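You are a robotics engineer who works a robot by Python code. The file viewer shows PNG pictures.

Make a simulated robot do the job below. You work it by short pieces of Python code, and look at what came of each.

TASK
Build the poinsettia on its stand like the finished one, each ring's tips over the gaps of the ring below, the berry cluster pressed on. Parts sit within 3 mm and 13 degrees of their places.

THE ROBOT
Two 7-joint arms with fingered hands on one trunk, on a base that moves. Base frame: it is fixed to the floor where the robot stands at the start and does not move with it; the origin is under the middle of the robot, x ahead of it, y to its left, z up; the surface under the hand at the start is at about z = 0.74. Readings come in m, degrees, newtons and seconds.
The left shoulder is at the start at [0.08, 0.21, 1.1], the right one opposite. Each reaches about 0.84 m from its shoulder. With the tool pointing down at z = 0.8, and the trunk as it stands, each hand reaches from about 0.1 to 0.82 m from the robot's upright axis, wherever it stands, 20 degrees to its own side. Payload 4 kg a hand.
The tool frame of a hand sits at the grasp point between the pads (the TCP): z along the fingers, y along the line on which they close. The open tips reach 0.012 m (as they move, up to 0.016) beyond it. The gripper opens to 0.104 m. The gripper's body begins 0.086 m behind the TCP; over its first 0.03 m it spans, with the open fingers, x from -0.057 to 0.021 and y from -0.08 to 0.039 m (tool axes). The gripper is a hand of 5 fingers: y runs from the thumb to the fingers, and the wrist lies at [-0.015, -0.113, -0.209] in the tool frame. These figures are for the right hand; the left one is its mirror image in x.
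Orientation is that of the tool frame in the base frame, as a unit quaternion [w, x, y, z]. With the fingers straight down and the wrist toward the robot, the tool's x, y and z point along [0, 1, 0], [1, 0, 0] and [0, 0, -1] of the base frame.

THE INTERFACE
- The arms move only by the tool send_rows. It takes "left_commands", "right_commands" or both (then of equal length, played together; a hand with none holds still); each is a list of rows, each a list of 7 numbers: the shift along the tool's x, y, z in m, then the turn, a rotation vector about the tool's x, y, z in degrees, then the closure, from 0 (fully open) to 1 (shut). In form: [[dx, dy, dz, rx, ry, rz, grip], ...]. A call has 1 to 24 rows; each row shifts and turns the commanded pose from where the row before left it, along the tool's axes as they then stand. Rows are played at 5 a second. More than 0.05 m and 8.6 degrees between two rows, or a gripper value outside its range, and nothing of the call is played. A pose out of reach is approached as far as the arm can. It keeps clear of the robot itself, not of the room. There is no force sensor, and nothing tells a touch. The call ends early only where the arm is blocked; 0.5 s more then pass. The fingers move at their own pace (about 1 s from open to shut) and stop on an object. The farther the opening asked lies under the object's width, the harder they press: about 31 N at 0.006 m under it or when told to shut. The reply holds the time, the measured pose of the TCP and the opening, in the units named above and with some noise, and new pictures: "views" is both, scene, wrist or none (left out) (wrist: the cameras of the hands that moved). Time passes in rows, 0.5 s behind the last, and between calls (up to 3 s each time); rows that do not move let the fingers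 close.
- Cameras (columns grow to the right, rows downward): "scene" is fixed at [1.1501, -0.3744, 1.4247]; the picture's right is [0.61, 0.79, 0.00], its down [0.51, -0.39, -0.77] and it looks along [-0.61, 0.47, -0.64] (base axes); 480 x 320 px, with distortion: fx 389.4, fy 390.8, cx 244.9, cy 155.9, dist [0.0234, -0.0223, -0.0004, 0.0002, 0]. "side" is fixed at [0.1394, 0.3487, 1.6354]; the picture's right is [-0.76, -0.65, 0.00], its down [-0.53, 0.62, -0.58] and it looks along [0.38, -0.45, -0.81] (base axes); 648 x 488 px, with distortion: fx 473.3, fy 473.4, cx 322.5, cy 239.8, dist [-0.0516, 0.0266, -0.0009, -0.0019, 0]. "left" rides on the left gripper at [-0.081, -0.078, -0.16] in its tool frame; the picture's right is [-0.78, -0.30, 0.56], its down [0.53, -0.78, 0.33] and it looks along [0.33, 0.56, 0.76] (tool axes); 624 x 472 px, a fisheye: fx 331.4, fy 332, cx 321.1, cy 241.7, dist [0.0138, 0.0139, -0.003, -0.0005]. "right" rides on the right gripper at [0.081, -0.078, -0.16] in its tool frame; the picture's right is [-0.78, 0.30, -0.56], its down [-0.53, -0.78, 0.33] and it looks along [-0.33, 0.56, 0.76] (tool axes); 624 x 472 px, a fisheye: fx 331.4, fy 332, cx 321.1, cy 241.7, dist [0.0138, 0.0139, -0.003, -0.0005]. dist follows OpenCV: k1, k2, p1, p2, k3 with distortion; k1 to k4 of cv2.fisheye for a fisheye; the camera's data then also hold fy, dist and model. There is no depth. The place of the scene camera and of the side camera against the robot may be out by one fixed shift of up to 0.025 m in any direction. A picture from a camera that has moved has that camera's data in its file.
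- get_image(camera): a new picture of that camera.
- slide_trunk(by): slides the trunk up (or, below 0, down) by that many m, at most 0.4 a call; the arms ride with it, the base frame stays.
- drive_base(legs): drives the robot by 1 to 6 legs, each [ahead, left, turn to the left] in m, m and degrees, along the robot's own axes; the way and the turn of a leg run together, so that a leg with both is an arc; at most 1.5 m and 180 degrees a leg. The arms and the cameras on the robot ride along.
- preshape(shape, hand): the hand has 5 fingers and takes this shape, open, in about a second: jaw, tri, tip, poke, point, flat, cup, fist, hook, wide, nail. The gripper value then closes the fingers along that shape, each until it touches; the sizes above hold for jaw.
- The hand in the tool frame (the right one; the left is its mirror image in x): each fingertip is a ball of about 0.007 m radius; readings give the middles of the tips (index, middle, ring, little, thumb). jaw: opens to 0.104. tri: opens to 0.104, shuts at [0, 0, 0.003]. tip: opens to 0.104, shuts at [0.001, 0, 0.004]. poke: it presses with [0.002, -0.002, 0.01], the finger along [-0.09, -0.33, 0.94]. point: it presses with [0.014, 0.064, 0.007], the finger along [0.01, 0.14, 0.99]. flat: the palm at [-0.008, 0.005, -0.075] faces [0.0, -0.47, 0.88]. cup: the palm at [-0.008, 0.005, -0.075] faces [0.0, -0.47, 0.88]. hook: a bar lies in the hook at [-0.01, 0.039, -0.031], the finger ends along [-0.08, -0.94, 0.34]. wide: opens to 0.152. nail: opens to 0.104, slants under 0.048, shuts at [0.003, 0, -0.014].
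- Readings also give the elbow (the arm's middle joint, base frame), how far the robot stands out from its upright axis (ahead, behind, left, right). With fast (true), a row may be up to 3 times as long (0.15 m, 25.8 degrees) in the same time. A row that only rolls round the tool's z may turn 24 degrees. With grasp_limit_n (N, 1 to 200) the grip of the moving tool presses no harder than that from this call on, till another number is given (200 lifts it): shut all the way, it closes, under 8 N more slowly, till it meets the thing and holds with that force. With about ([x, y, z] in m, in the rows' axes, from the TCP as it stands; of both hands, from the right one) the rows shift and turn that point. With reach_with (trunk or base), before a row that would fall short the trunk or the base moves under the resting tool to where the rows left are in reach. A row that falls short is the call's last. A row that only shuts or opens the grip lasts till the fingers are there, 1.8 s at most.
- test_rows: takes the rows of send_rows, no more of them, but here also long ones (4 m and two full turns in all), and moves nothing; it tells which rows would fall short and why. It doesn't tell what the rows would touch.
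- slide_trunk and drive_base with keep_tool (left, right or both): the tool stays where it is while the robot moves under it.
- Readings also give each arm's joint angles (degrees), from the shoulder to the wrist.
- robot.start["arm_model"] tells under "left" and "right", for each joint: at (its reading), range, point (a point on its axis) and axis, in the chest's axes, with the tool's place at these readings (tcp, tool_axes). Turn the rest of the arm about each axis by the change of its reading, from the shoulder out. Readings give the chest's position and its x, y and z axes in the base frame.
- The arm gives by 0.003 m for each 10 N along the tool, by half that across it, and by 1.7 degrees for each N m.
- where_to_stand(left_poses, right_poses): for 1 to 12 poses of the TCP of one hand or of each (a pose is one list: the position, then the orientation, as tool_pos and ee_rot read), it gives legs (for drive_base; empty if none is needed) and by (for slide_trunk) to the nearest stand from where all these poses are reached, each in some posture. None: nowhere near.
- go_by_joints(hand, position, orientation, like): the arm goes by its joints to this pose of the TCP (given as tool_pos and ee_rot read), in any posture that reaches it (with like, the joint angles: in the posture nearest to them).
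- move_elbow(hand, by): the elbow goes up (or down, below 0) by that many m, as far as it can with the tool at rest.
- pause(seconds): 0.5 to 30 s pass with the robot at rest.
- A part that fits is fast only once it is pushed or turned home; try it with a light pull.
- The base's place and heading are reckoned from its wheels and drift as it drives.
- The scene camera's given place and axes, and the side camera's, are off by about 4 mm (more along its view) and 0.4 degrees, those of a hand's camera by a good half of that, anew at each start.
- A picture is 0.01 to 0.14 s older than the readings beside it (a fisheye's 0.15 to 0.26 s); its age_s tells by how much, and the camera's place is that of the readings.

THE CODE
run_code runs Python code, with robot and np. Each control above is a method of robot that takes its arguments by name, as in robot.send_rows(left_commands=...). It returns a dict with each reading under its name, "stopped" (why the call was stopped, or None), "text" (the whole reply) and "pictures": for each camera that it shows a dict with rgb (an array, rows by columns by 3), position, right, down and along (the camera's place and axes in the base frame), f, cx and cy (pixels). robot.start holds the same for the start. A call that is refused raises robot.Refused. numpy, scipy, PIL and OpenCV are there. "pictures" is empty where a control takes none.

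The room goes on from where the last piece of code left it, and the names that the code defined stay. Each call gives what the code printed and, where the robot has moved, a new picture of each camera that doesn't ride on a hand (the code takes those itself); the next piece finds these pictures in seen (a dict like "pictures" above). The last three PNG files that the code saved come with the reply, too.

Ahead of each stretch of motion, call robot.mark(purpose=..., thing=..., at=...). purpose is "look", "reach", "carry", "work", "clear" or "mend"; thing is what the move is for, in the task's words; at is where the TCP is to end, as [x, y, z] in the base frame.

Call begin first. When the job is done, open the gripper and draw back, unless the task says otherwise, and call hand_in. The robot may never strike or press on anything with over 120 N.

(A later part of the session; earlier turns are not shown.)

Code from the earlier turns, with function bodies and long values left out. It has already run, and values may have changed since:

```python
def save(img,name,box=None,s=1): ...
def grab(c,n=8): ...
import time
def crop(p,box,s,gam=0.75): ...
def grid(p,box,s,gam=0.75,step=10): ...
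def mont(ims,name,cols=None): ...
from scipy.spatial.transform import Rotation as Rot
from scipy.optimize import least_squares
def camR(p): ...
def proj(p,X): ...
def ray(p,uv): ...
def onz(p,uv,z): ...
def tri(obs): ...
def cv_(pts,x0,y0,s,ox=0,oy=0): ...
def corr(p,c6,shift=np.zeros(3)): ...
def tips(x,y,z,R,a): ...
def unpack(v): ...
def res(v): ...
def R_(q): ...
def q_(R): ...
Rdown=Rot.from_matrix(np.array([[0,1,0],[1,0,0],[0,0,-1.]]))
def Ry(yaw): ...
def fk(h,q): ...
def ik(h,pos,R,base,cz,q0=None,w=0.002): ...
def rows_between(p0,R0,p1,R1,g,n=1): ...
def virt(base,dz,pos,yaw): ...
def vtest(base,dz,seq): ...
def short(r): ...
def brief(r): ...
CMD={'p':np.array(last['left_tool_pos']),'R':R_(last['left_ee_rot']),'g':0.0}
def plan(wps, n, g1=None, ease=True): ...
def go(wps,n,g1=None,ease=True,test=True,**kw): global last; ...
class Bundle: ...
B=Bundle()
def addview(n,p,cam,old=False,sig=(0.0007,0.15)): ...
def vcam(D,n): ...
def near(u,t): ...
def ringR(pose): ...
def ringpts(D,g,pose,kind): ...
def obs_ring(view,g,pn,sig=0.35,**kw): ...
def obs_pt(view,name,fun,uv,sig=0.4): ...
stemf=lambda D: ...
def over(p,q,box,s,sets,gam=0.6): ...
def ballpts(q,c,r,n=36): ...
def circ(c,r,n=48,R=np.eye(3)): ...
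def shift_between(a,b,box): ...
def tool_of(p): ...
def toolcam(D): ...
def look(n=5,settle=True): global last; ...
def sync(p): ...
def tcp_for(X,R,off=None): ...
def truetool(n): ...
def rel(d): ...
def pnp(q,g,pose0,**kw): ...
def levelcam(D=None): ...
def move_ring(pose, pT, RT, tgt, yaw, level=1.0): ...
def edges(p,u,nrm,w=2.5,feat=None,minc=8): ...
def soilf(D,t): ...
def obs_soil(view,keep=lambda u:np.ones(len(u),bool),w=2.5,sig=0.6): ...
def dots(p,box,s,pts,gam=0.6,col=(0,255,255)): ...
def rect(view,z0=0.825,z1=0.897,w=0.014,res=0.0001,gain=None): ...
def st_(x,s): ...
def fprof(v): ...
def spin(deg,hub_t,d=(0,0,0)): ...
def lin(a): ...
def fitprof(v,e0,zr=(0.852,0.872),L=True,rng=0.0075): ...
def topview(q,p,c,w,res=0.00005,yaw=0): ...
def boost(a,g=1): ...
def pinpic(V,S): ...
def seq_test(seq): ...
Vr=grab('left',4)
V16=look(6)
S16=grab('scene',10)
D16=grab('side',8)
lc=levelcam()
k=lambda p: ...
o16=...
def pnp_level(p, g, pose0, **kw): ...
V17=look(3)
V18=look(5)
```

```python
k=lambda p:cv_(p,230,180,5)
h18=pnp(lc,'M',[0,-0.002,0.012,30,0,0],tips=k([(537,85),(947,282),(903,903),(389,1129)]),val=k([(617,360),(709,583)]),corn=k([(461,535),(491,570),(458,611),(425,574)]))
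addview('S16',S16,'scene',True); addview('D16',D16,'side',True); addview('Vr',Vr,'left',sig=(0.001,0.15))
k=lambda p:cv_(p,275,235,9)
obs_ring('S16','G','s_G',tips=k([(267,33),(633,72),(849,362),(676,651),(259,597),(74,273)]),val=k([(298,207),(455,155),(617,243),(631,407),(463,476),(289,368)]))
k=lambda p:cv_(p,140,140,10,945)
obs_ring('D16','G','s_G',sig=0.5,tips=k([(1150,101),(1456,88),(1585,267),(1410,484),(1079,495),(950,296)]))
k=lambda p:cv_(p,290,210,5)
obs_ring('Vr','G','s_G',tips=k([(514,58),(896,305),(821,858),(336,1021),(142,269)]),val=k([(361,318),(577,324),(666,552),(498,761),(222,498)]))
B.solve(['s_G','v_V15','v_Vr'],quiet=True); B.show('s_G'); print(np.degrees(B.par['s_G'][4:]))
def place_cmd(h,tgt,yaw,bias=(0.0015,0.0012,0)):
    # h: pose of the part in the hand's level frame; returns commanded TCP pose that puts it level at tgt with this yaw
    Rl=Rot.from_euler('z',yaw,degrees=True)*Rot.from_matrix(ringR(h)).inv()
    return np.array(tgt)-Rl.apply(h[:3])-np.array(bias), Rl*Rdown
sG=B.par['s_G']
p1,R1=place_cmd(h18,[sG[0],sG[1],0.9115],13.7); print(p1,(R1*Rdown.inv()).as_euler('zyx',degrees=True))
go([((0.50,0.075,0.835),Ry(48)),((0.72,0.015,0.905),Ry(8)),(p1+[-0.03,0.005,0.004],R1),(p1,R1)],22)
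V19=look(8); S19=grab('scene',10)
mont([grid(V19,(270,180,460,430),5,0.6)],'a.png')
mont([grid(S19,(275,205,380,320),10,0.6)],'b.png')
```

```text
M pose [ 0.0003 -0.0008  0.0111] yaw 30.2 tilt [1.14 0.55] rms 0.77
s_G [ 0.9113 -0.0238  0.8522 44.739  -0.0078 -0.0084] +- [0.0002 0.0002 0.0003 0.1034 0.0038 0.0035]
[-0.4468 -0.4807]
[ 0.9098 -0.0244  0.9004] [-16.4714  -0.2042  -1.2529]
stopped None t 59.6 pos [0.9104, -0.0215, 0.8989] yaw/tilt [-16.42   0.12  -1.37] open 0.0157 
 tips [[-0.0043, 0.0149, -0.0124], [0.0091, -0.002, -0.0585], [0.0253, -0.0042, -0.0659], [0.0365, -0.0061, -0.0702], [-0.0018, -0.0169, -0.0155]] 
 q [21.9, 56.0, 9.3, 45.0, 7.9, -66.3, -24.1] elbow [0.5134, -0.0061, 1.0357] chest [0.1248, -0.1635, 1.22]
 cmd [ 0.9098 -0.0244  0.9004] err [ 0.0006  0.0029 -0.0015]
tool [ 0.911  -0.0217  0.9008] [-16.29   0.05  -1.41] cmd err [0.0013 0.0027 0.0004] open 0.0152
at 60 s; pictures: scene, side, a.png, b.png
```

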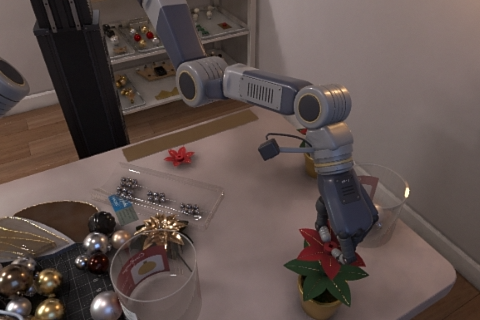

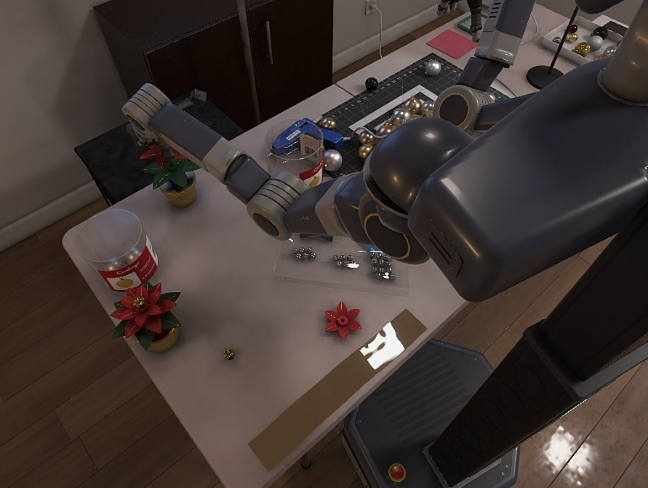

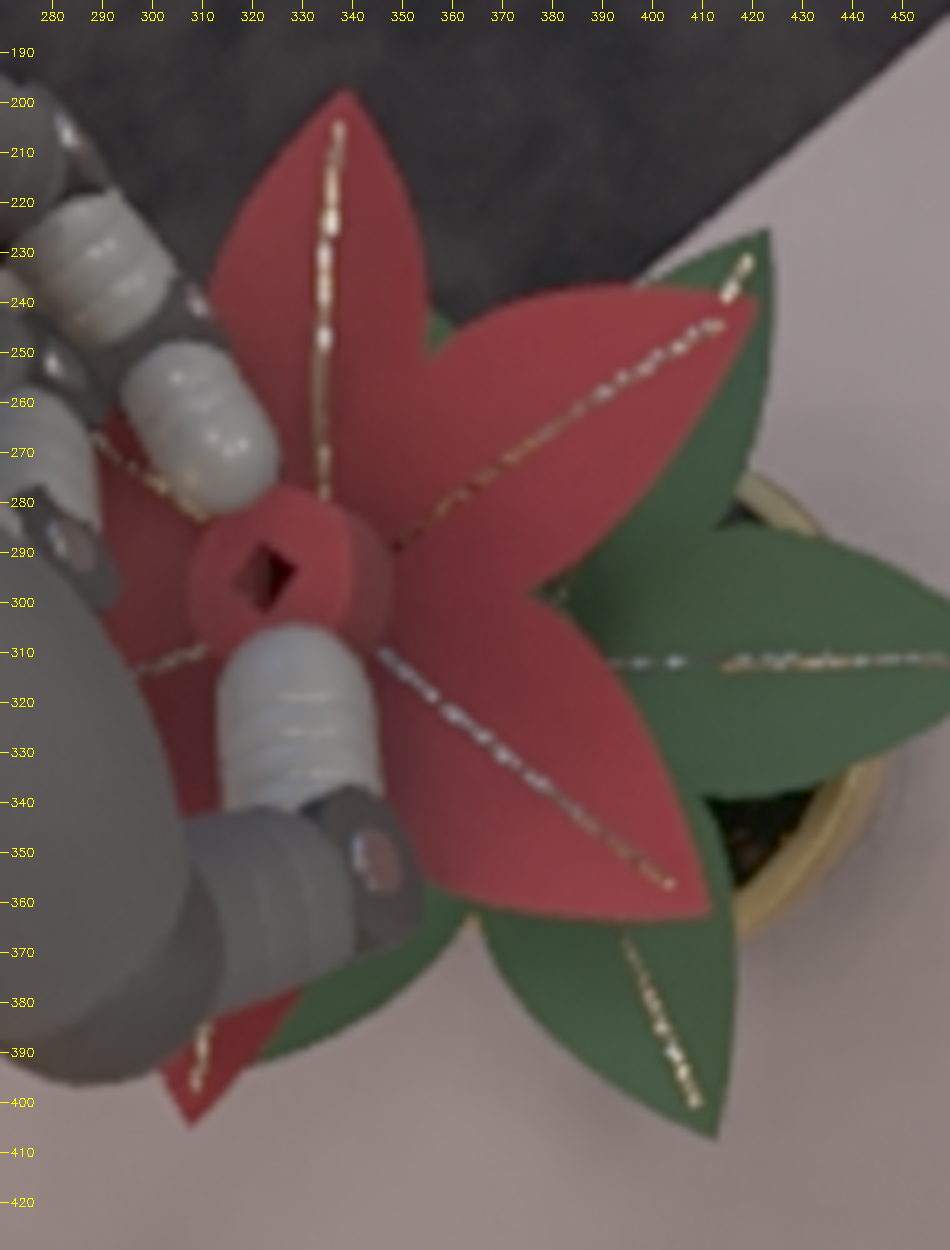

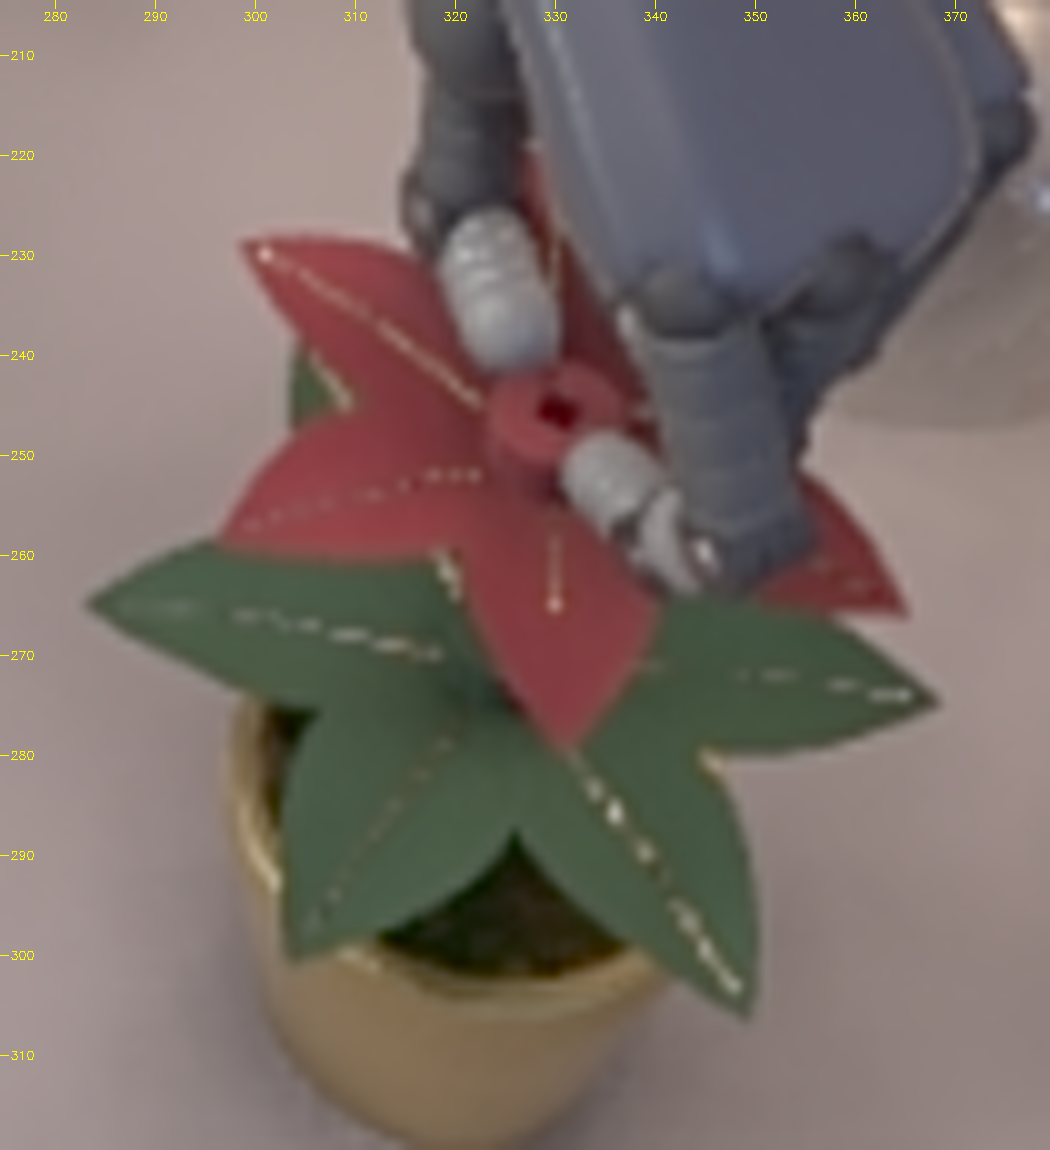

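```python
addview('V16',V16,'left',sig=(0.0009,0.15)); obs_ring('V16','M','t_M',**o16)
addview('V19',V19,'left',sig=(0.0009,0.15)); addview('S19',S19,'scene',True)
B.add('h19',[0.911,-0.022,0.911,13.7,0,0])
k=lambda p:cv_(p,270,180,5)
obs_ring('V19','M','h19',tips=k([(346,86),(760,296),(711,914),(190,1129)]),val=k([(428,362),(526,594)]),corn=k([(270,540),(299,574),(265,615),(233,580)]))
obs_ring('V19','G','s_G',tips=k([(769,227),(718,1142)]),val=k([(716,530),(701,797),(473,911)]))
k=lambda p:cv_(p,275,205,10)
obs_ring('S19','M','h19',hole=k([(557,412)]),tips=k([(235,240),(213,541),(566,752),(911,618)]),val=k([(354,409),(448,546)]))
t0=time.time(); B.solve(); print(time.time()-t0)
B.show('s_G','h19','g_M','g_G','v_V19','m_left','t_S','berry','stem')
print('offset',B.par['h19'][:2]-B.par['s_G'][:2],'tilt',np.degrees(B.par['h19'][4:]),np.degrees(B.par['s_G'][4:]))
```

```text
rms {'scene0:t_S': 1.1, 'scene0:t_M': 0.7, 'scene0:t_G': 0.5, 'side0:t_G': 1.4, 'side0:t_M': 1.8, 'side0:t_S': 0.9, 'left0:t_G': 0.6, 'left0:t_M': 0.6, 'right0:t_S': 0.3, 'right0:t_M': 0.4, 'scene0:stem': 0.5, 'scene0:berry': 0.1, 'side0:stem': 0.4, 'side0:berry': 0.6, 'left0:stem': 0.7, 'left0:berry': 0.4, 'right0:stem': 0.6, 'V1:t_G': 1.2, 'V1:t_M': 0.8, 'fing': 0.2, 'V2:t_G': 1.0, 'fing2': 0.6, 'V6:stem': 0.4, 'L1:stem': 0.9, 'S6:stem': 0.8, 'V6:h6': 1.4, 'S6:h6': 1.1, 'V7:h7': 1.0, 'S7:h7': 1.1, 'D7:h7': 1.3, 'V6:soil': 0.4, 'V7:soil': 0.3, 'L1:soil': 0.6, 'scene0:soil': 0.9, 'V11:h11': 1.0, 'S11:h11': 0.9, 'V15:s_G': 0.5, 'S15:s_G': 0.6, 'S16:s_G': 0.7, 'D16:s_G': 0.8, 'Vr:s_G': 1.3, 'V16:t_M': 1.4, 'V19:h19': 1.6, 'V19:s_G': 0.9, 'S19:h19': 1.5}
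28.62470269203186
s_G [ 0.9106 -0.0246  0.8536 44.7804 -0.0068 -0.0086] +- [0.0007 0.0007 0.0011 0.1221 0.0038 0.0036]
h19 [ 0.9096 -0.0237  0.911  13.217   0.0249 -0.0287] +- [0.0007 0.0007 0.0011 0.1803 0.0061 0.0063]
g_M [ 0.062  -0.0023  0.0304 -0.0037] +- [0.0001 0.0002 0.0001 0.0002]
g_G [ 0.074  -0.008   0.0363 -0.0044] +- [0.0002 0.0001 0.0001 0.0002]
v_V19 [-0.0005 -0.0007 -0.0011  0.0022  0.0006 -0.0007] +- [0.0005 0.0005 0.0006 0.0025 0.0025 0.002 ]
m_left [-0.0021  0.0016 -0.     -0.0037 -0.0015 -0.0012] +- [0.0005 0.0005 0.001  0.0016 0.0016 0.0014]
t_S [ 0.3835 -0.0206  0.753  13.9388] +- [0.0007 0.0008 0.0013 0.255 ]
berry [0.5083 0.1858 0.7581] +- [0.001  0.001  0.0023]
stem [ 0.9095 -0.0247  0.8897  0.8393  0.8063] +- [0.0007 0.0007 0.001  0.0011 0.0012]
offset [-0.001   0.0009] tilt [ 1.4258 -1.6427] [-0.3909 -0.4908]
at 60 s; pictures: none, as the robot has not moved
```

```python
pT,RT=truetool('V19'); sG=B.par['s_G']
p1,R1=move_ring(B.par['h19'],pT,RT,[sG[0],sG[1],0.906],13.7,level=0.7)
go([(p1,R1),(p1+[0,0,-0.0205],R1)],8)
V20=look(6); S20=grab('scene',8)
print('flower shift',shift_between(S19['rgbf'],S20['rgbf'],(298,285,352,312)))
mont([grid(V20,(270,180,480,430),4,0.6),grid(S20,(275,215,380,320),9,0.6)],'a.png')
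mont(pinpic(V20,S20),'b.png')
```

```text
stopped None t 61.9 pos [0.9118, -0.0237, 0.8744] yaw/tilt [-15.75   1.18  -2.62] open 0.0152 
 tips [[-0.0026, 0.0148, -0.013], [0.0091, -0.002, -0.0585], [0.0253, -0.0042, -0.0659], [0.0365, -0.0061, -0.0702], [-0.0013, -0.0165, -0.0139]] 
 q [22.3, 55.9, 10.0, 40.3, 8.8, -62.8, -24.6] elbow [0.5123, -0.0079, 1.0353] chest [0.1249, -0.1635, 1.22]
 cmd [ 0.9106 -0.0255  0.8748] err [ 0.0012  0.0018 -0.0004]
tool [ 0.9122 -0.0232  0.8734] [-15.74   1.14  -2.67] cmd err [ 0.0017  0.0022 -0.0014] open 0.0152
flower shift [-0.0327 -0.1188]
at 62 s; pictures: scene, side, a.png, b.png
```

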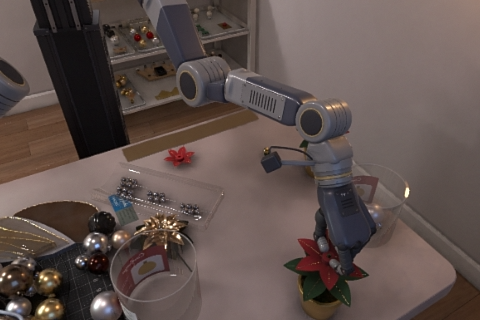

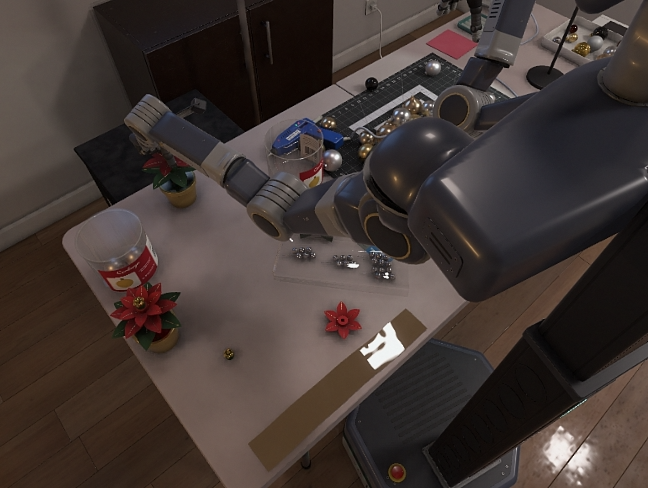

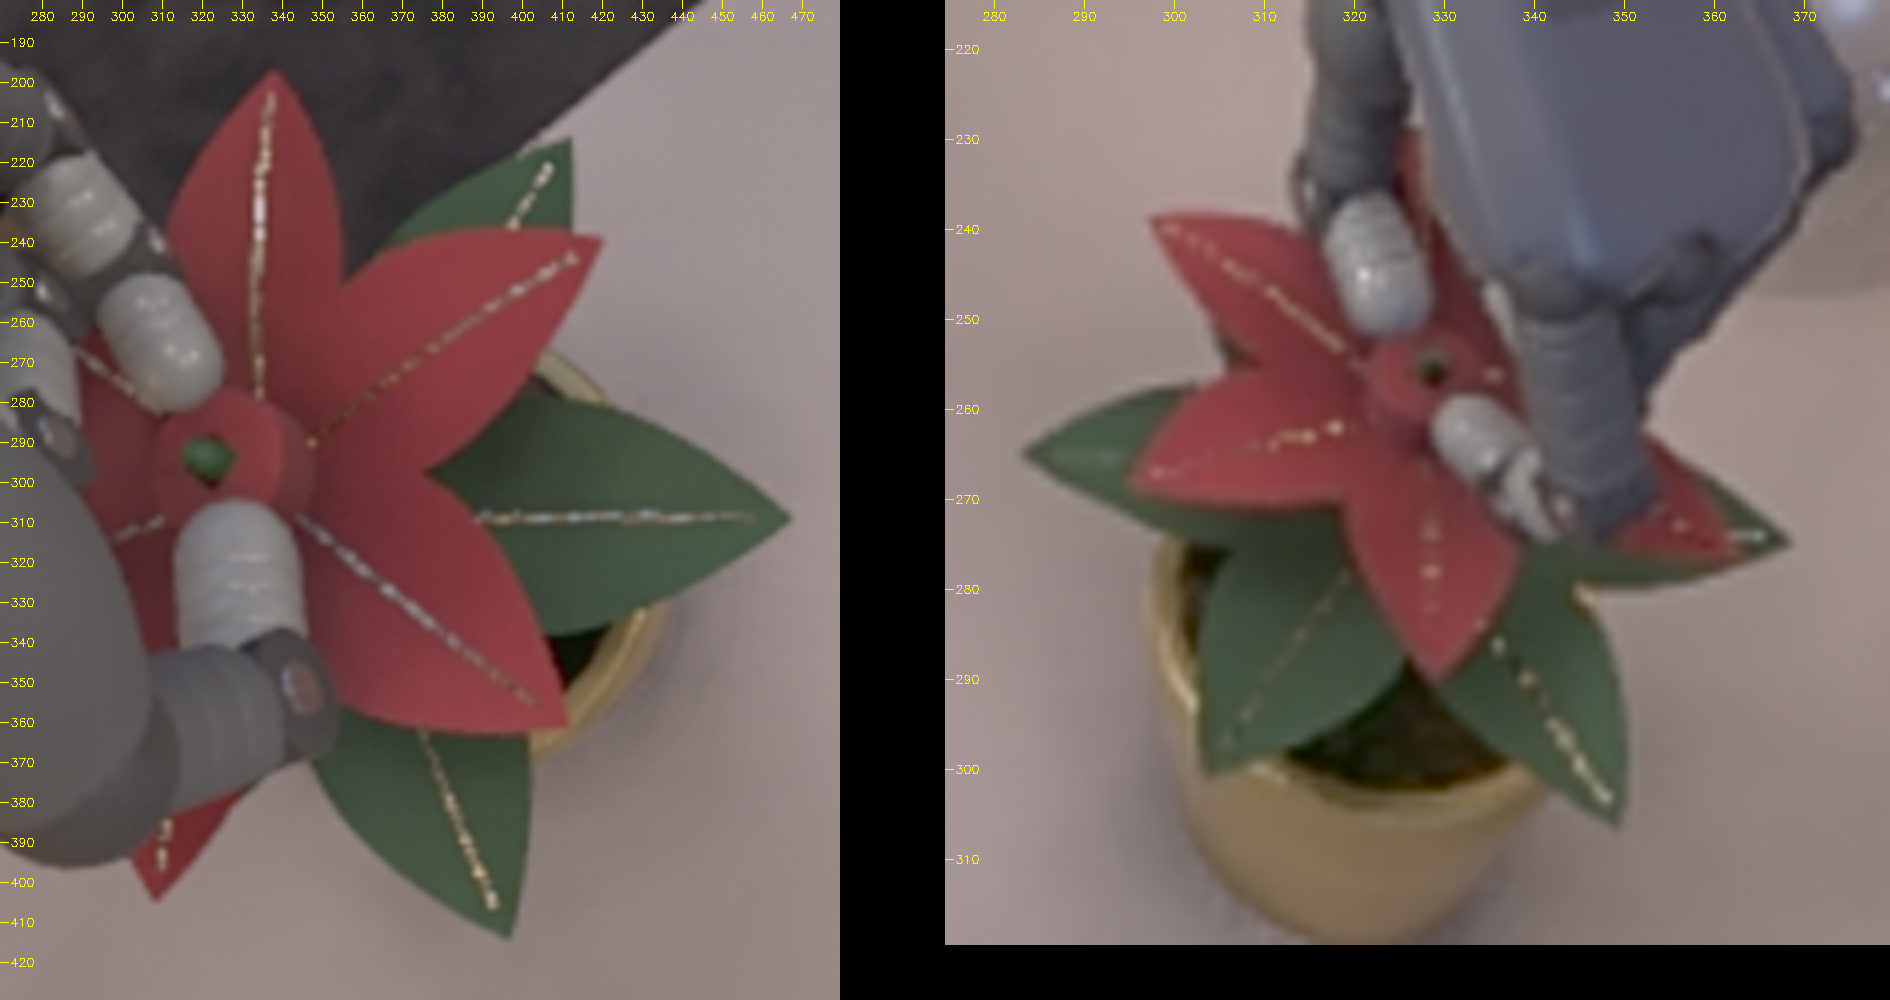

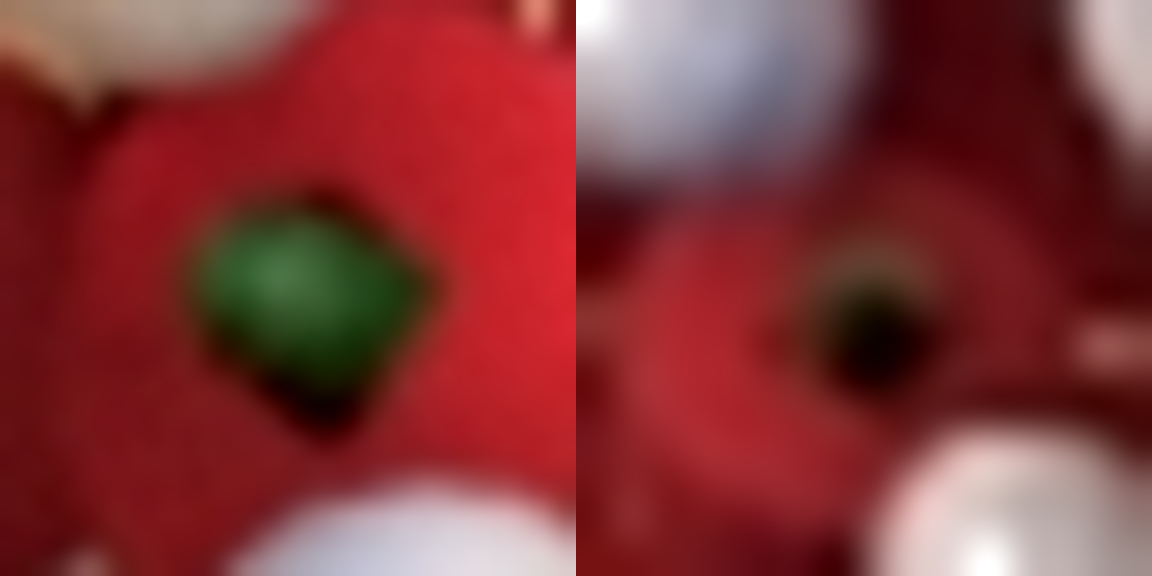

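```python
go([(CMD['p']+[0,0,-0.0185],CMD['R'])],5)
Va=grab('left',3)
robot.mark(purpose='clear',thing='large red ring',at=[0.911,-0.023,0.905])
go([(CMD['p'],CMD['R'])],1,0.67,test=False,grasp_limit_n=20)
V21=grab('left',5); S21=grab('scene',6)
mont([grid(Va,(270,180,480,430),4,0.6),grid(V21,(270,180,480,430),4,0.6)],'a.png')
print(shift_between(Va['rgbf'],V21['rgbf'],(335,200,420,365)))
```

```text
stopped None t 63.6 pos [0.911, -0.0233, 0.856] yaw/tilt [-15.75   1.18  -2.62] open 0.0152 
 tips [[-0.0026, 0.0148, -0.013], [0.0091, -0.002, -0.0585], [0.0253, -0.0042, -0.0659], [0.0365, -0.0061, -0.0702], [-0.0013, -0.0165, -0.0139]] 
 q [22.4, 55.2, 10.1, 38.0, 9.2, -60.0, -25.5] elbow [0.5101, -0.0051, 1.0314] chest [0.1247, -0.1635, 1.22]
 cmd [ 0.9106 -0.0255  0.8563] err [ 0.0004  0.0022 -0.0003]
stopped None t 65.3 pos [0.9108, -0.0239, 0.854] yaw/tilt [-15.75   1.18  -2.62] open 0.0296 
 tips [[-0.0043, 0.0158, -0.0172], [0.009, -0.0038, -0.0508], [0.0246, -0.0072, -0.0604], [0.0358, -0.0076, -0.0648], [-0.0021, -0.0175, -0.0174]] 
 q [22.4, 55.2, 10.1, 38.0, 9.2, -59.9, -25.5] elbow [0.5065, -0.003, 1.0337] chest [0.125, -0.1634, 1.2199]
 cmd [ 0.9106 -0.0255  0.8563] err [ 0.0002  0.0016 -0.0023]
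[-0.4806  0.4253]
at 65 s; pictures: scene, side, a.png
```

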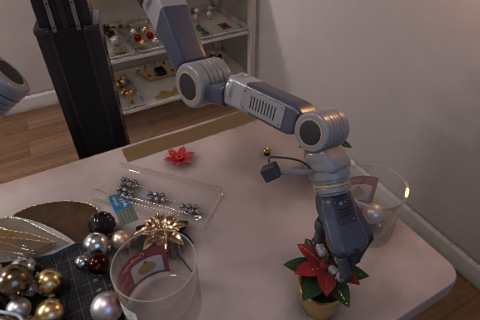

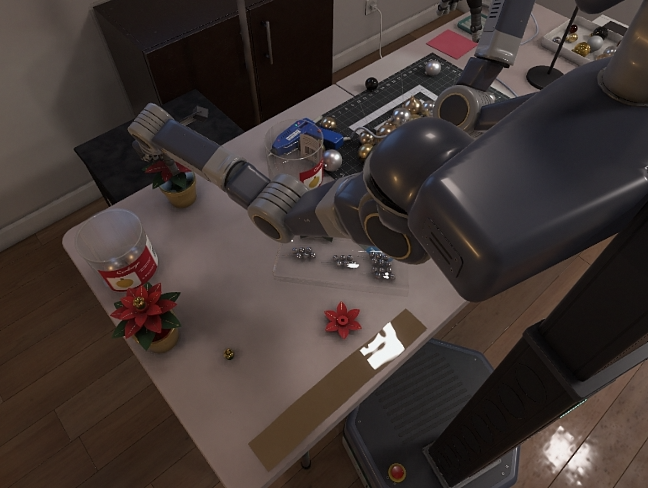

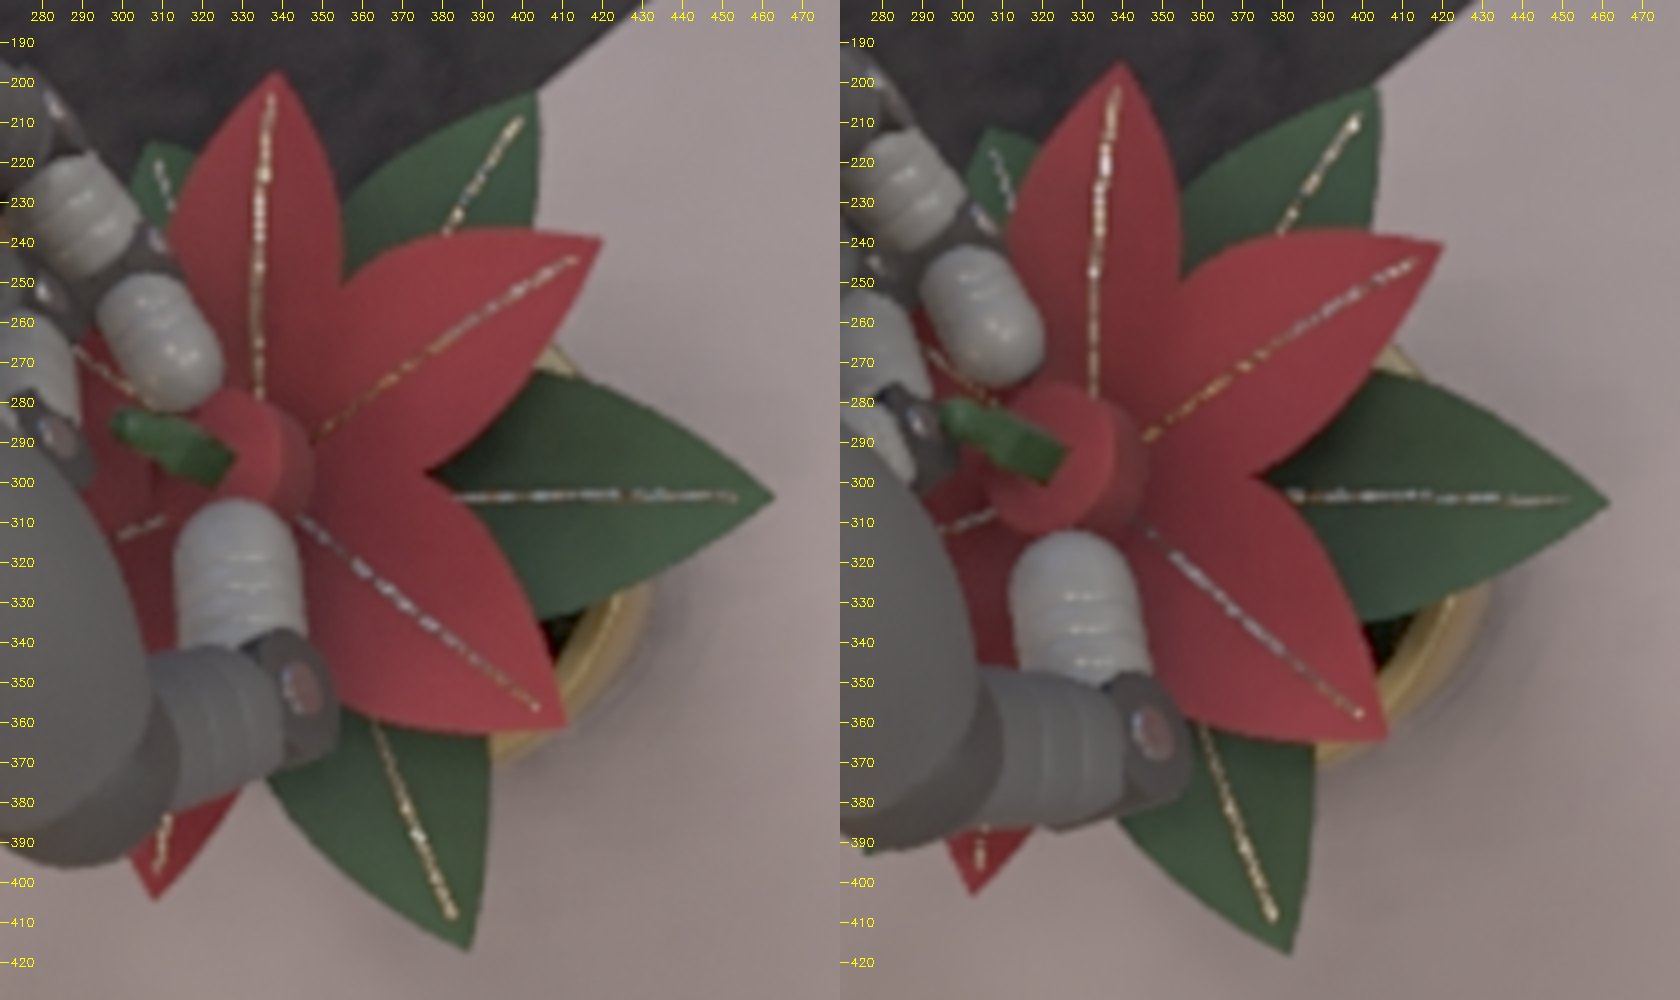

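```python
p0=CMD['p']+CMD['R'].apply([0.001,0,0]); R0=CMD['R']
go([(p0+[0,0,0.010],R0),(p0+[0,0,0.049],Ry(-12))],5)
Vr2=grab('left',4)
m=B.par['t_S']; Rs=Ry(43.9)
robot.mark(purpose='reach',thing='small red ring',at=[0.384,-0.02,0.74])
r=go([((0.80,-0.015,0.912),Ry(-2)),((0.55,0.01,0.84),Ry(30)),(tcp_for([m[0]+0.01,m[1],0.792],Rs),Rs),(tcp_for([m[0],m[1],0.764],Rs),Rs)],20)
if r:
    V22=look(6); S22=grab('scene',10); D22=grab('side',8)
    mont([grid(V22,(250,200,430,400),6,0.6)],'a.png')
    mont([grid(S22,(275,225,380,320),9,0.6),grid(D22,(135,135,220,215),10,0.6)],'b.png')
    mont([grid(Vr2,(280,200,490,430),5,0.6)],'c.png')
```

```text
stopped None t 66.6 pos [0.9114, -0.023, 0.9041] yaw/tilt [-11.77   0.23   0.11] open 0.0336 
 tips [[-0.0019, 0.0241, -0.0138], [0.0089, -0.0031, -0.0467], [0.0247, -0.0084, -0.0559], [0.0366, -0.0076, -0.0619], [-0.002, -0.025, -0.015]] 
 q [20.8, 55.7, 8.2, 46.7, 3.7, -66.5, -17.4] elbow [0.5136, -0.0095, 1.0322] chest [0.1247, -0.1637, 1.22]
 cmd [ 0.9108 -0.0245  0.9053] err [ 0.0006  0.0015 -0.0012]
stopped None t 71.1 pos [0.3827, -0.0193, 0.7501] yaw/tilt [44.1   0.19 -0.17] open 0.0337 
 tips [[-0.0019, 0.0241, -0.0138], [0.0089, -0.0031, -0.0467], [0.0247, -0.0084, -0.0559], [0.0366, -0.0076, -0.0619], [-0.002, -0.025, -0.015]] 
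 q [3.1, -48.3, -19.1, 118.3, -53.6, -70.4, 93.8] elbow [0.0536, 0.0826, 1.032] chest [0.1224, -0.1641, 1.2197]
 cmd [ 0.3825 -0.0191  0.7495] err [ 0.0002 -0.0002  0.0006]
tool [ 0.3828 -0.0212  0.7518] [44.02  0.28 -0.3 ] cmd err [ 0.0003 -0.0021  0.0023] open 0.0337
at 72 s; pictures: scene, side, a.png, b.png, c.png
```

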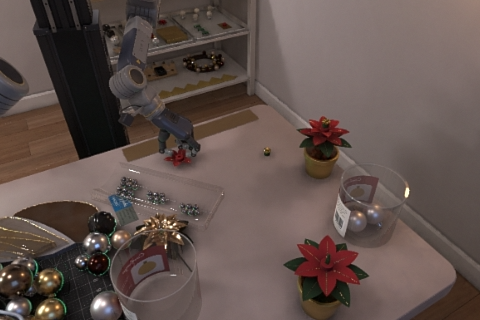

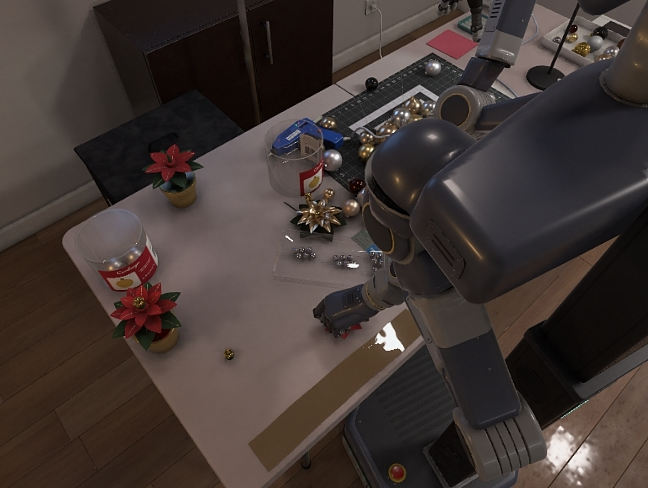

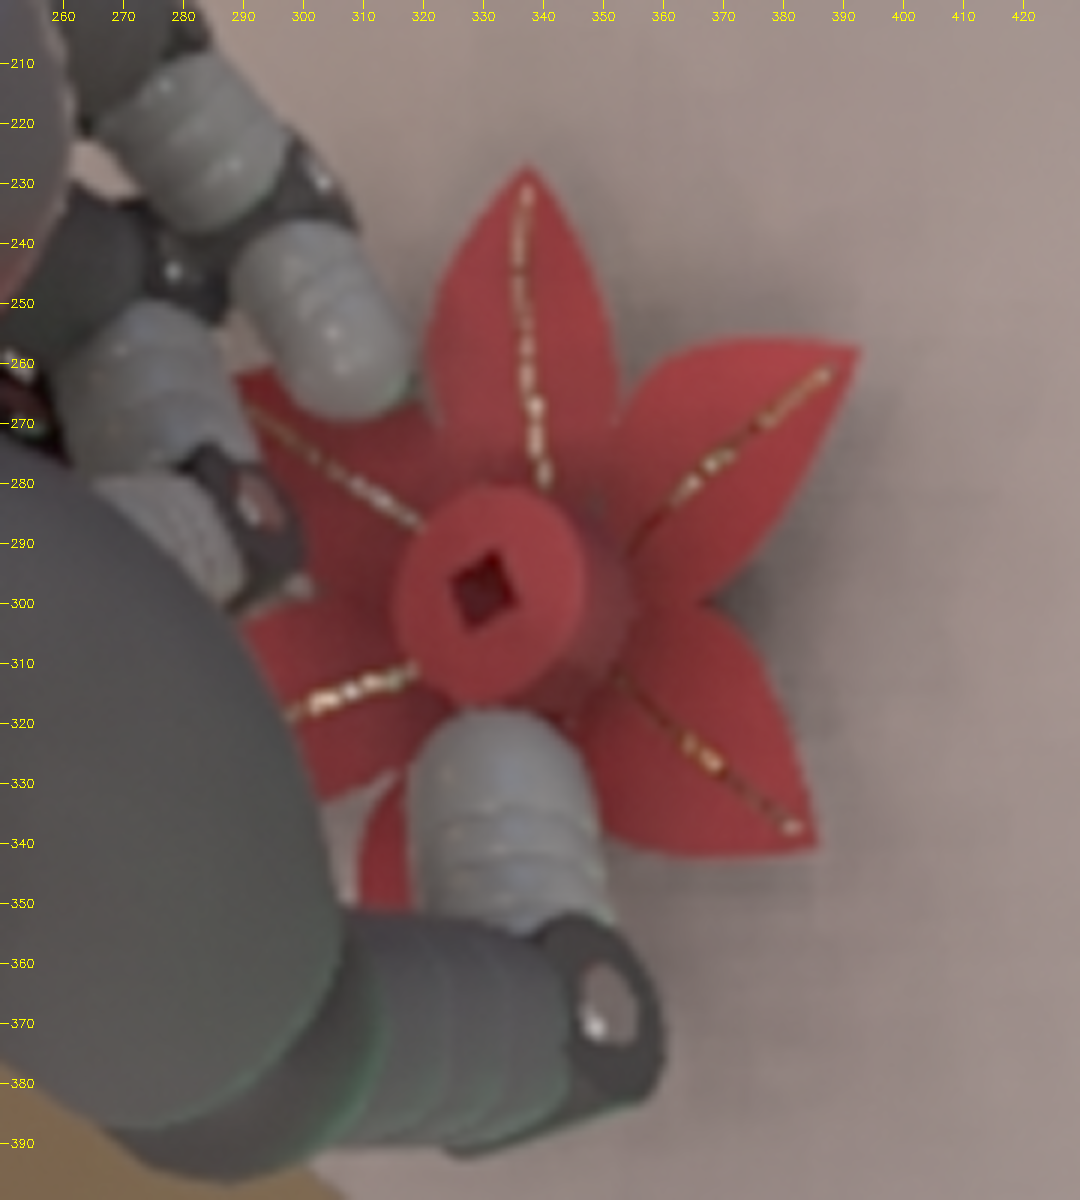

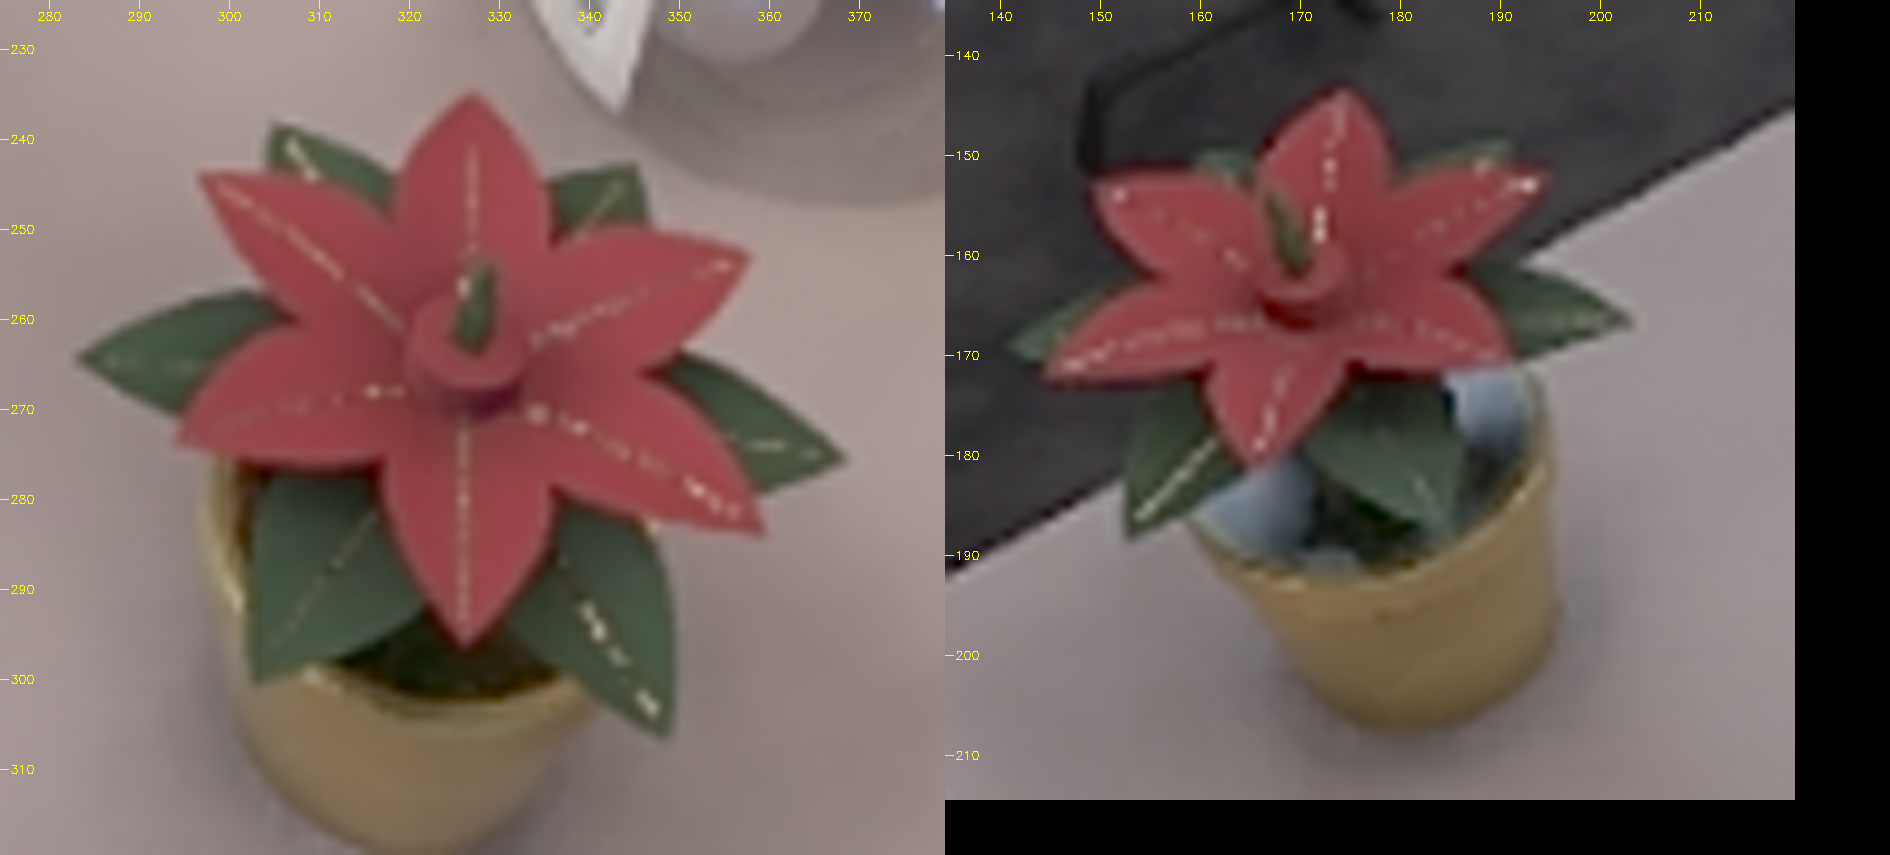

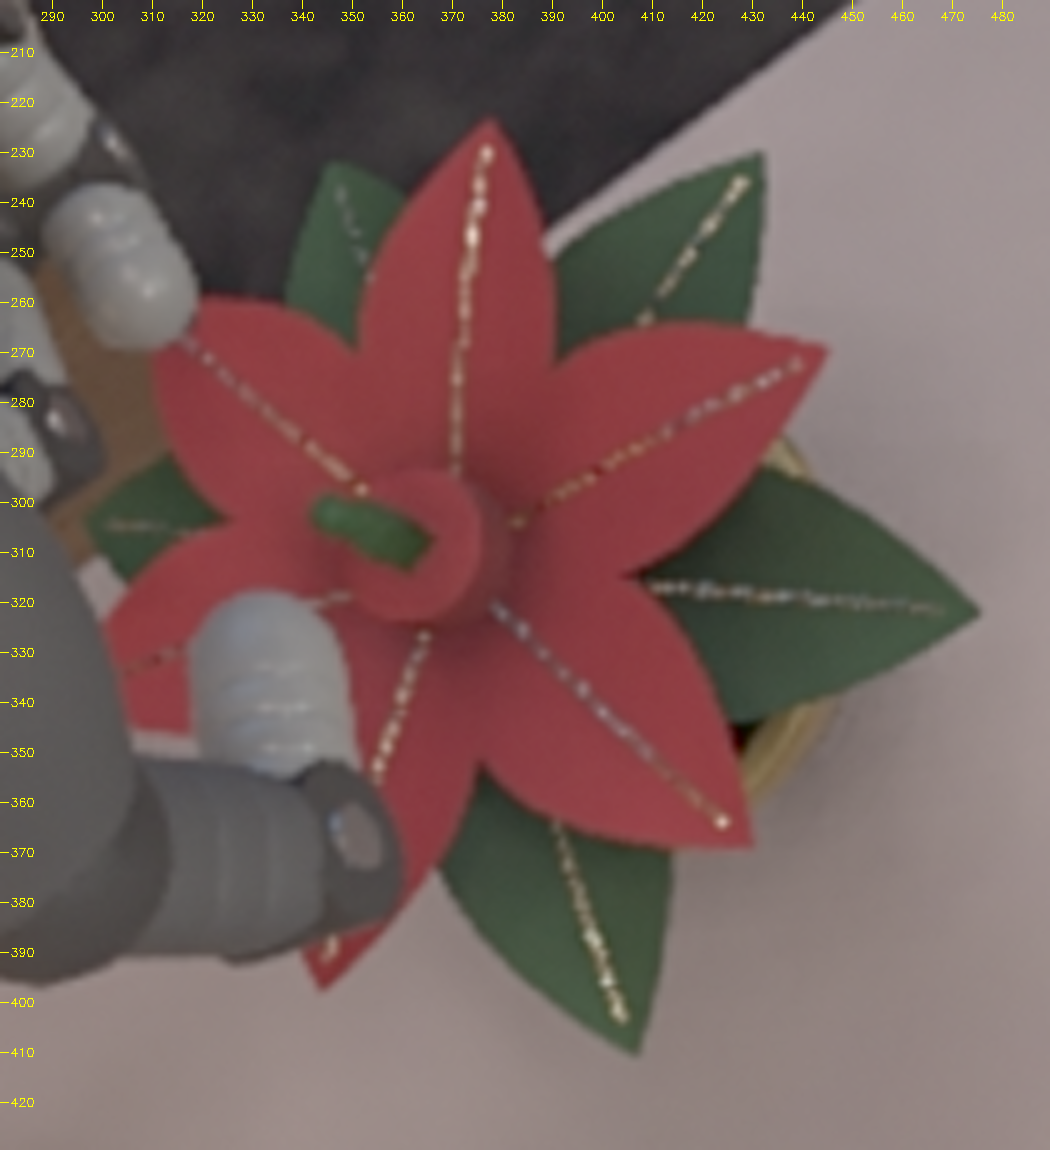

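```python
k=lambda p:cv_(p,250,200,6)
o22=dict(tips=k([(528,163),(863,347),(820,848)]),corn=k([(500,548),(519,605),(468,632),(449,575)]))
addview('V22',V22,'left',sig=(0.001,0.15)); obs_ring('V22','S','t_S',val=k([(700,602),(617,420)]),circ=k([(505,485),(565,510),(587,575),(570,645),(520,695),(420,680),(395,610),(420,530)]),**o22)
addview('S22',S22,'scene',True); addview('D22',D22,'side',True); addview('Vr2',Vr2,'left',sig=(0.001,0.15))
B.add('s2_G',B.par['s_G']); B.add('s2_M',[0.9106,-0.0246,0.8676,13.5,0,0])
k=lambda p:cv_(p,275,225,9)
obs_ring('S22','G','s2_G',tips=k([(273,120),(638,164),(849,459),(670,742),(252,687),(73,358)]))
obs_ring('S22','M','s2_M',tips=k([(473,89),(754,256),(767,537),(466,653),(172,444),(196,173)]),val=k([(391,212),(553,240),(638,373),(556,488),(380,457),(299,323)]))
k=lambda p:cv_(p,135,135,10,945)
obs_ring('D22','M','s2_M',sig=0.5,tips=k([(1344,83),(1554,174),(1256,472),(1041,378),(1089,180)]))
obs_ring('D22','G','s2_G',sig=0.5,tips=k([(1636,322),(1126,543),(1005,347)]))
k=lambda p:cv_(p,280,200,5)
obs_ring('Vr2','M','s2_M',tips=k([(490,115),(831,349),(754,847),(322,993)]),val=k([(358,352),(555,366),(620,576),(480,760),(232,522)]))
obs_ring('Vr2','G','s2_G',tips=k([(329,160),(765,150),(984,612),(639,1058),(82,522)]))
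B.solve(['t_S','g_S','v_V22','s2_G','s2_M','v_Vr2'],quiet=True); B.show('t_S','g_S','s2_G','s2_M')
print({k:round(float(np.sqrt(np.mean(np.square(g(B.par))))),1) for k,g in B.fs[-7:]})
pT,RT=truetool('V22'); print('hub in tool',RT.T@(B.par['t_S'][:3]-pT), pT-CMD['p'])
```

```text
t_S [ 0.3834 -0.0205  0.7526 14.1045] +- [0.0001 0.0001 0.0003 0.1686]
g_S [ 0.044   0.0018  0.0211 -0.004 ] +- [0.0001 0.0003 0.0002 0.0004]
s2_G [ 0.9107 -0.0245  0.8537 44.1444 -0.0006 -0.0025] +- [0.0002 0.0003 0.0004 0.1528 0.0052 0.0051]
s2_M [ 0.9108 -0.0247  0.8683 12.4158  0.0007 -0.0042] +- [0.0002 0.0002 0.0004 0.16   0.0057 0.006 ]
{'V22:t_S': 1.1, 'S22:s2_G': 0.7, 'S22:s2_M': 1.6, 'D22:s2_M': 0.8, 'D22:s2_G': 0.4, 'Vr2:s2_M': 1.1, 'Vr2:s2_G': 0.6}
hub in tool [-0.0012 -0.0001 -0.0015] [ 0.0002 -0.0005  0.0016]
at 72 s; pictures: none, as the robot has not moved
```

```python
go([(rel([0.0007,0.0003,0.006]),CMD['R']),(rel([0.0007,0.0003,0.013]),CMD['R'])],3)
Vb=grab('left',2)
go([(CMD['p'],CMD['R'])],1,1.0,test=False,grasp_limit_n=7)
V23=look(3)
mont([grid(Vb,(250,200,430,400),4,0.6),grid(V23,(250,200,430,400),4,0.6)],'a.png')
```

```text
stopped None t 72.6 pos [0.3836, -0.0192, 0.7436] yaw/tilt [44.1  -0.17 -0.19] open 0.0345 
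 tips [[-0.0017, 0.023, -0.0146], [0.0089, -0.0031, -0.0467], [0.0247, -0.0084, -0.0559], [0.0366, -0.0076, -0.0619], [-0.0027, -0.0241, -0.0162]] 
 q [3.2, -47.8, -18.6, 116.7, -53.9, -69.3, 94.8] elbow [0.0552, 0.0844, 1.0319] chest [0.1223, -0.1634, 1.2192]
 cmd [ 0.3822 -0.0184  0.7365] err [ 0.0014 -0.0008  0.0071]
stopped None t 73.3 pos [0.3847, -0.0176, 0.7429] yaw/tilt [44.2  -0.21 -0.09] open 0.027 
 tips [[-0.0025, 0.0192, -0.0147], [0.0084, -0.0027, -0.0471], [0.0247, -0.0084, -0.0559], [0.0366, -0.0076, -0.0619], [-0.002, -0.0196, -0.015]] 
 q [3.2, -47.8, -18.5, 116.6, -53.9, -69.2, 94.8] elbow [0.0552, 0.0844, 1.0319] chest [0.1227, -0.1631, 1.219]
 cmd [ 0.3822 -0.0184  0.7365] err [0.0025 0.0008 0.0064]
tool [ 0.3849 -0.0181  0.7434] [44.18 -0.35 -0.  ] cmd err [0.0026 0.0003 0.0069] open 0.0249
at 74 s; pictures: scene, side, a.png
```

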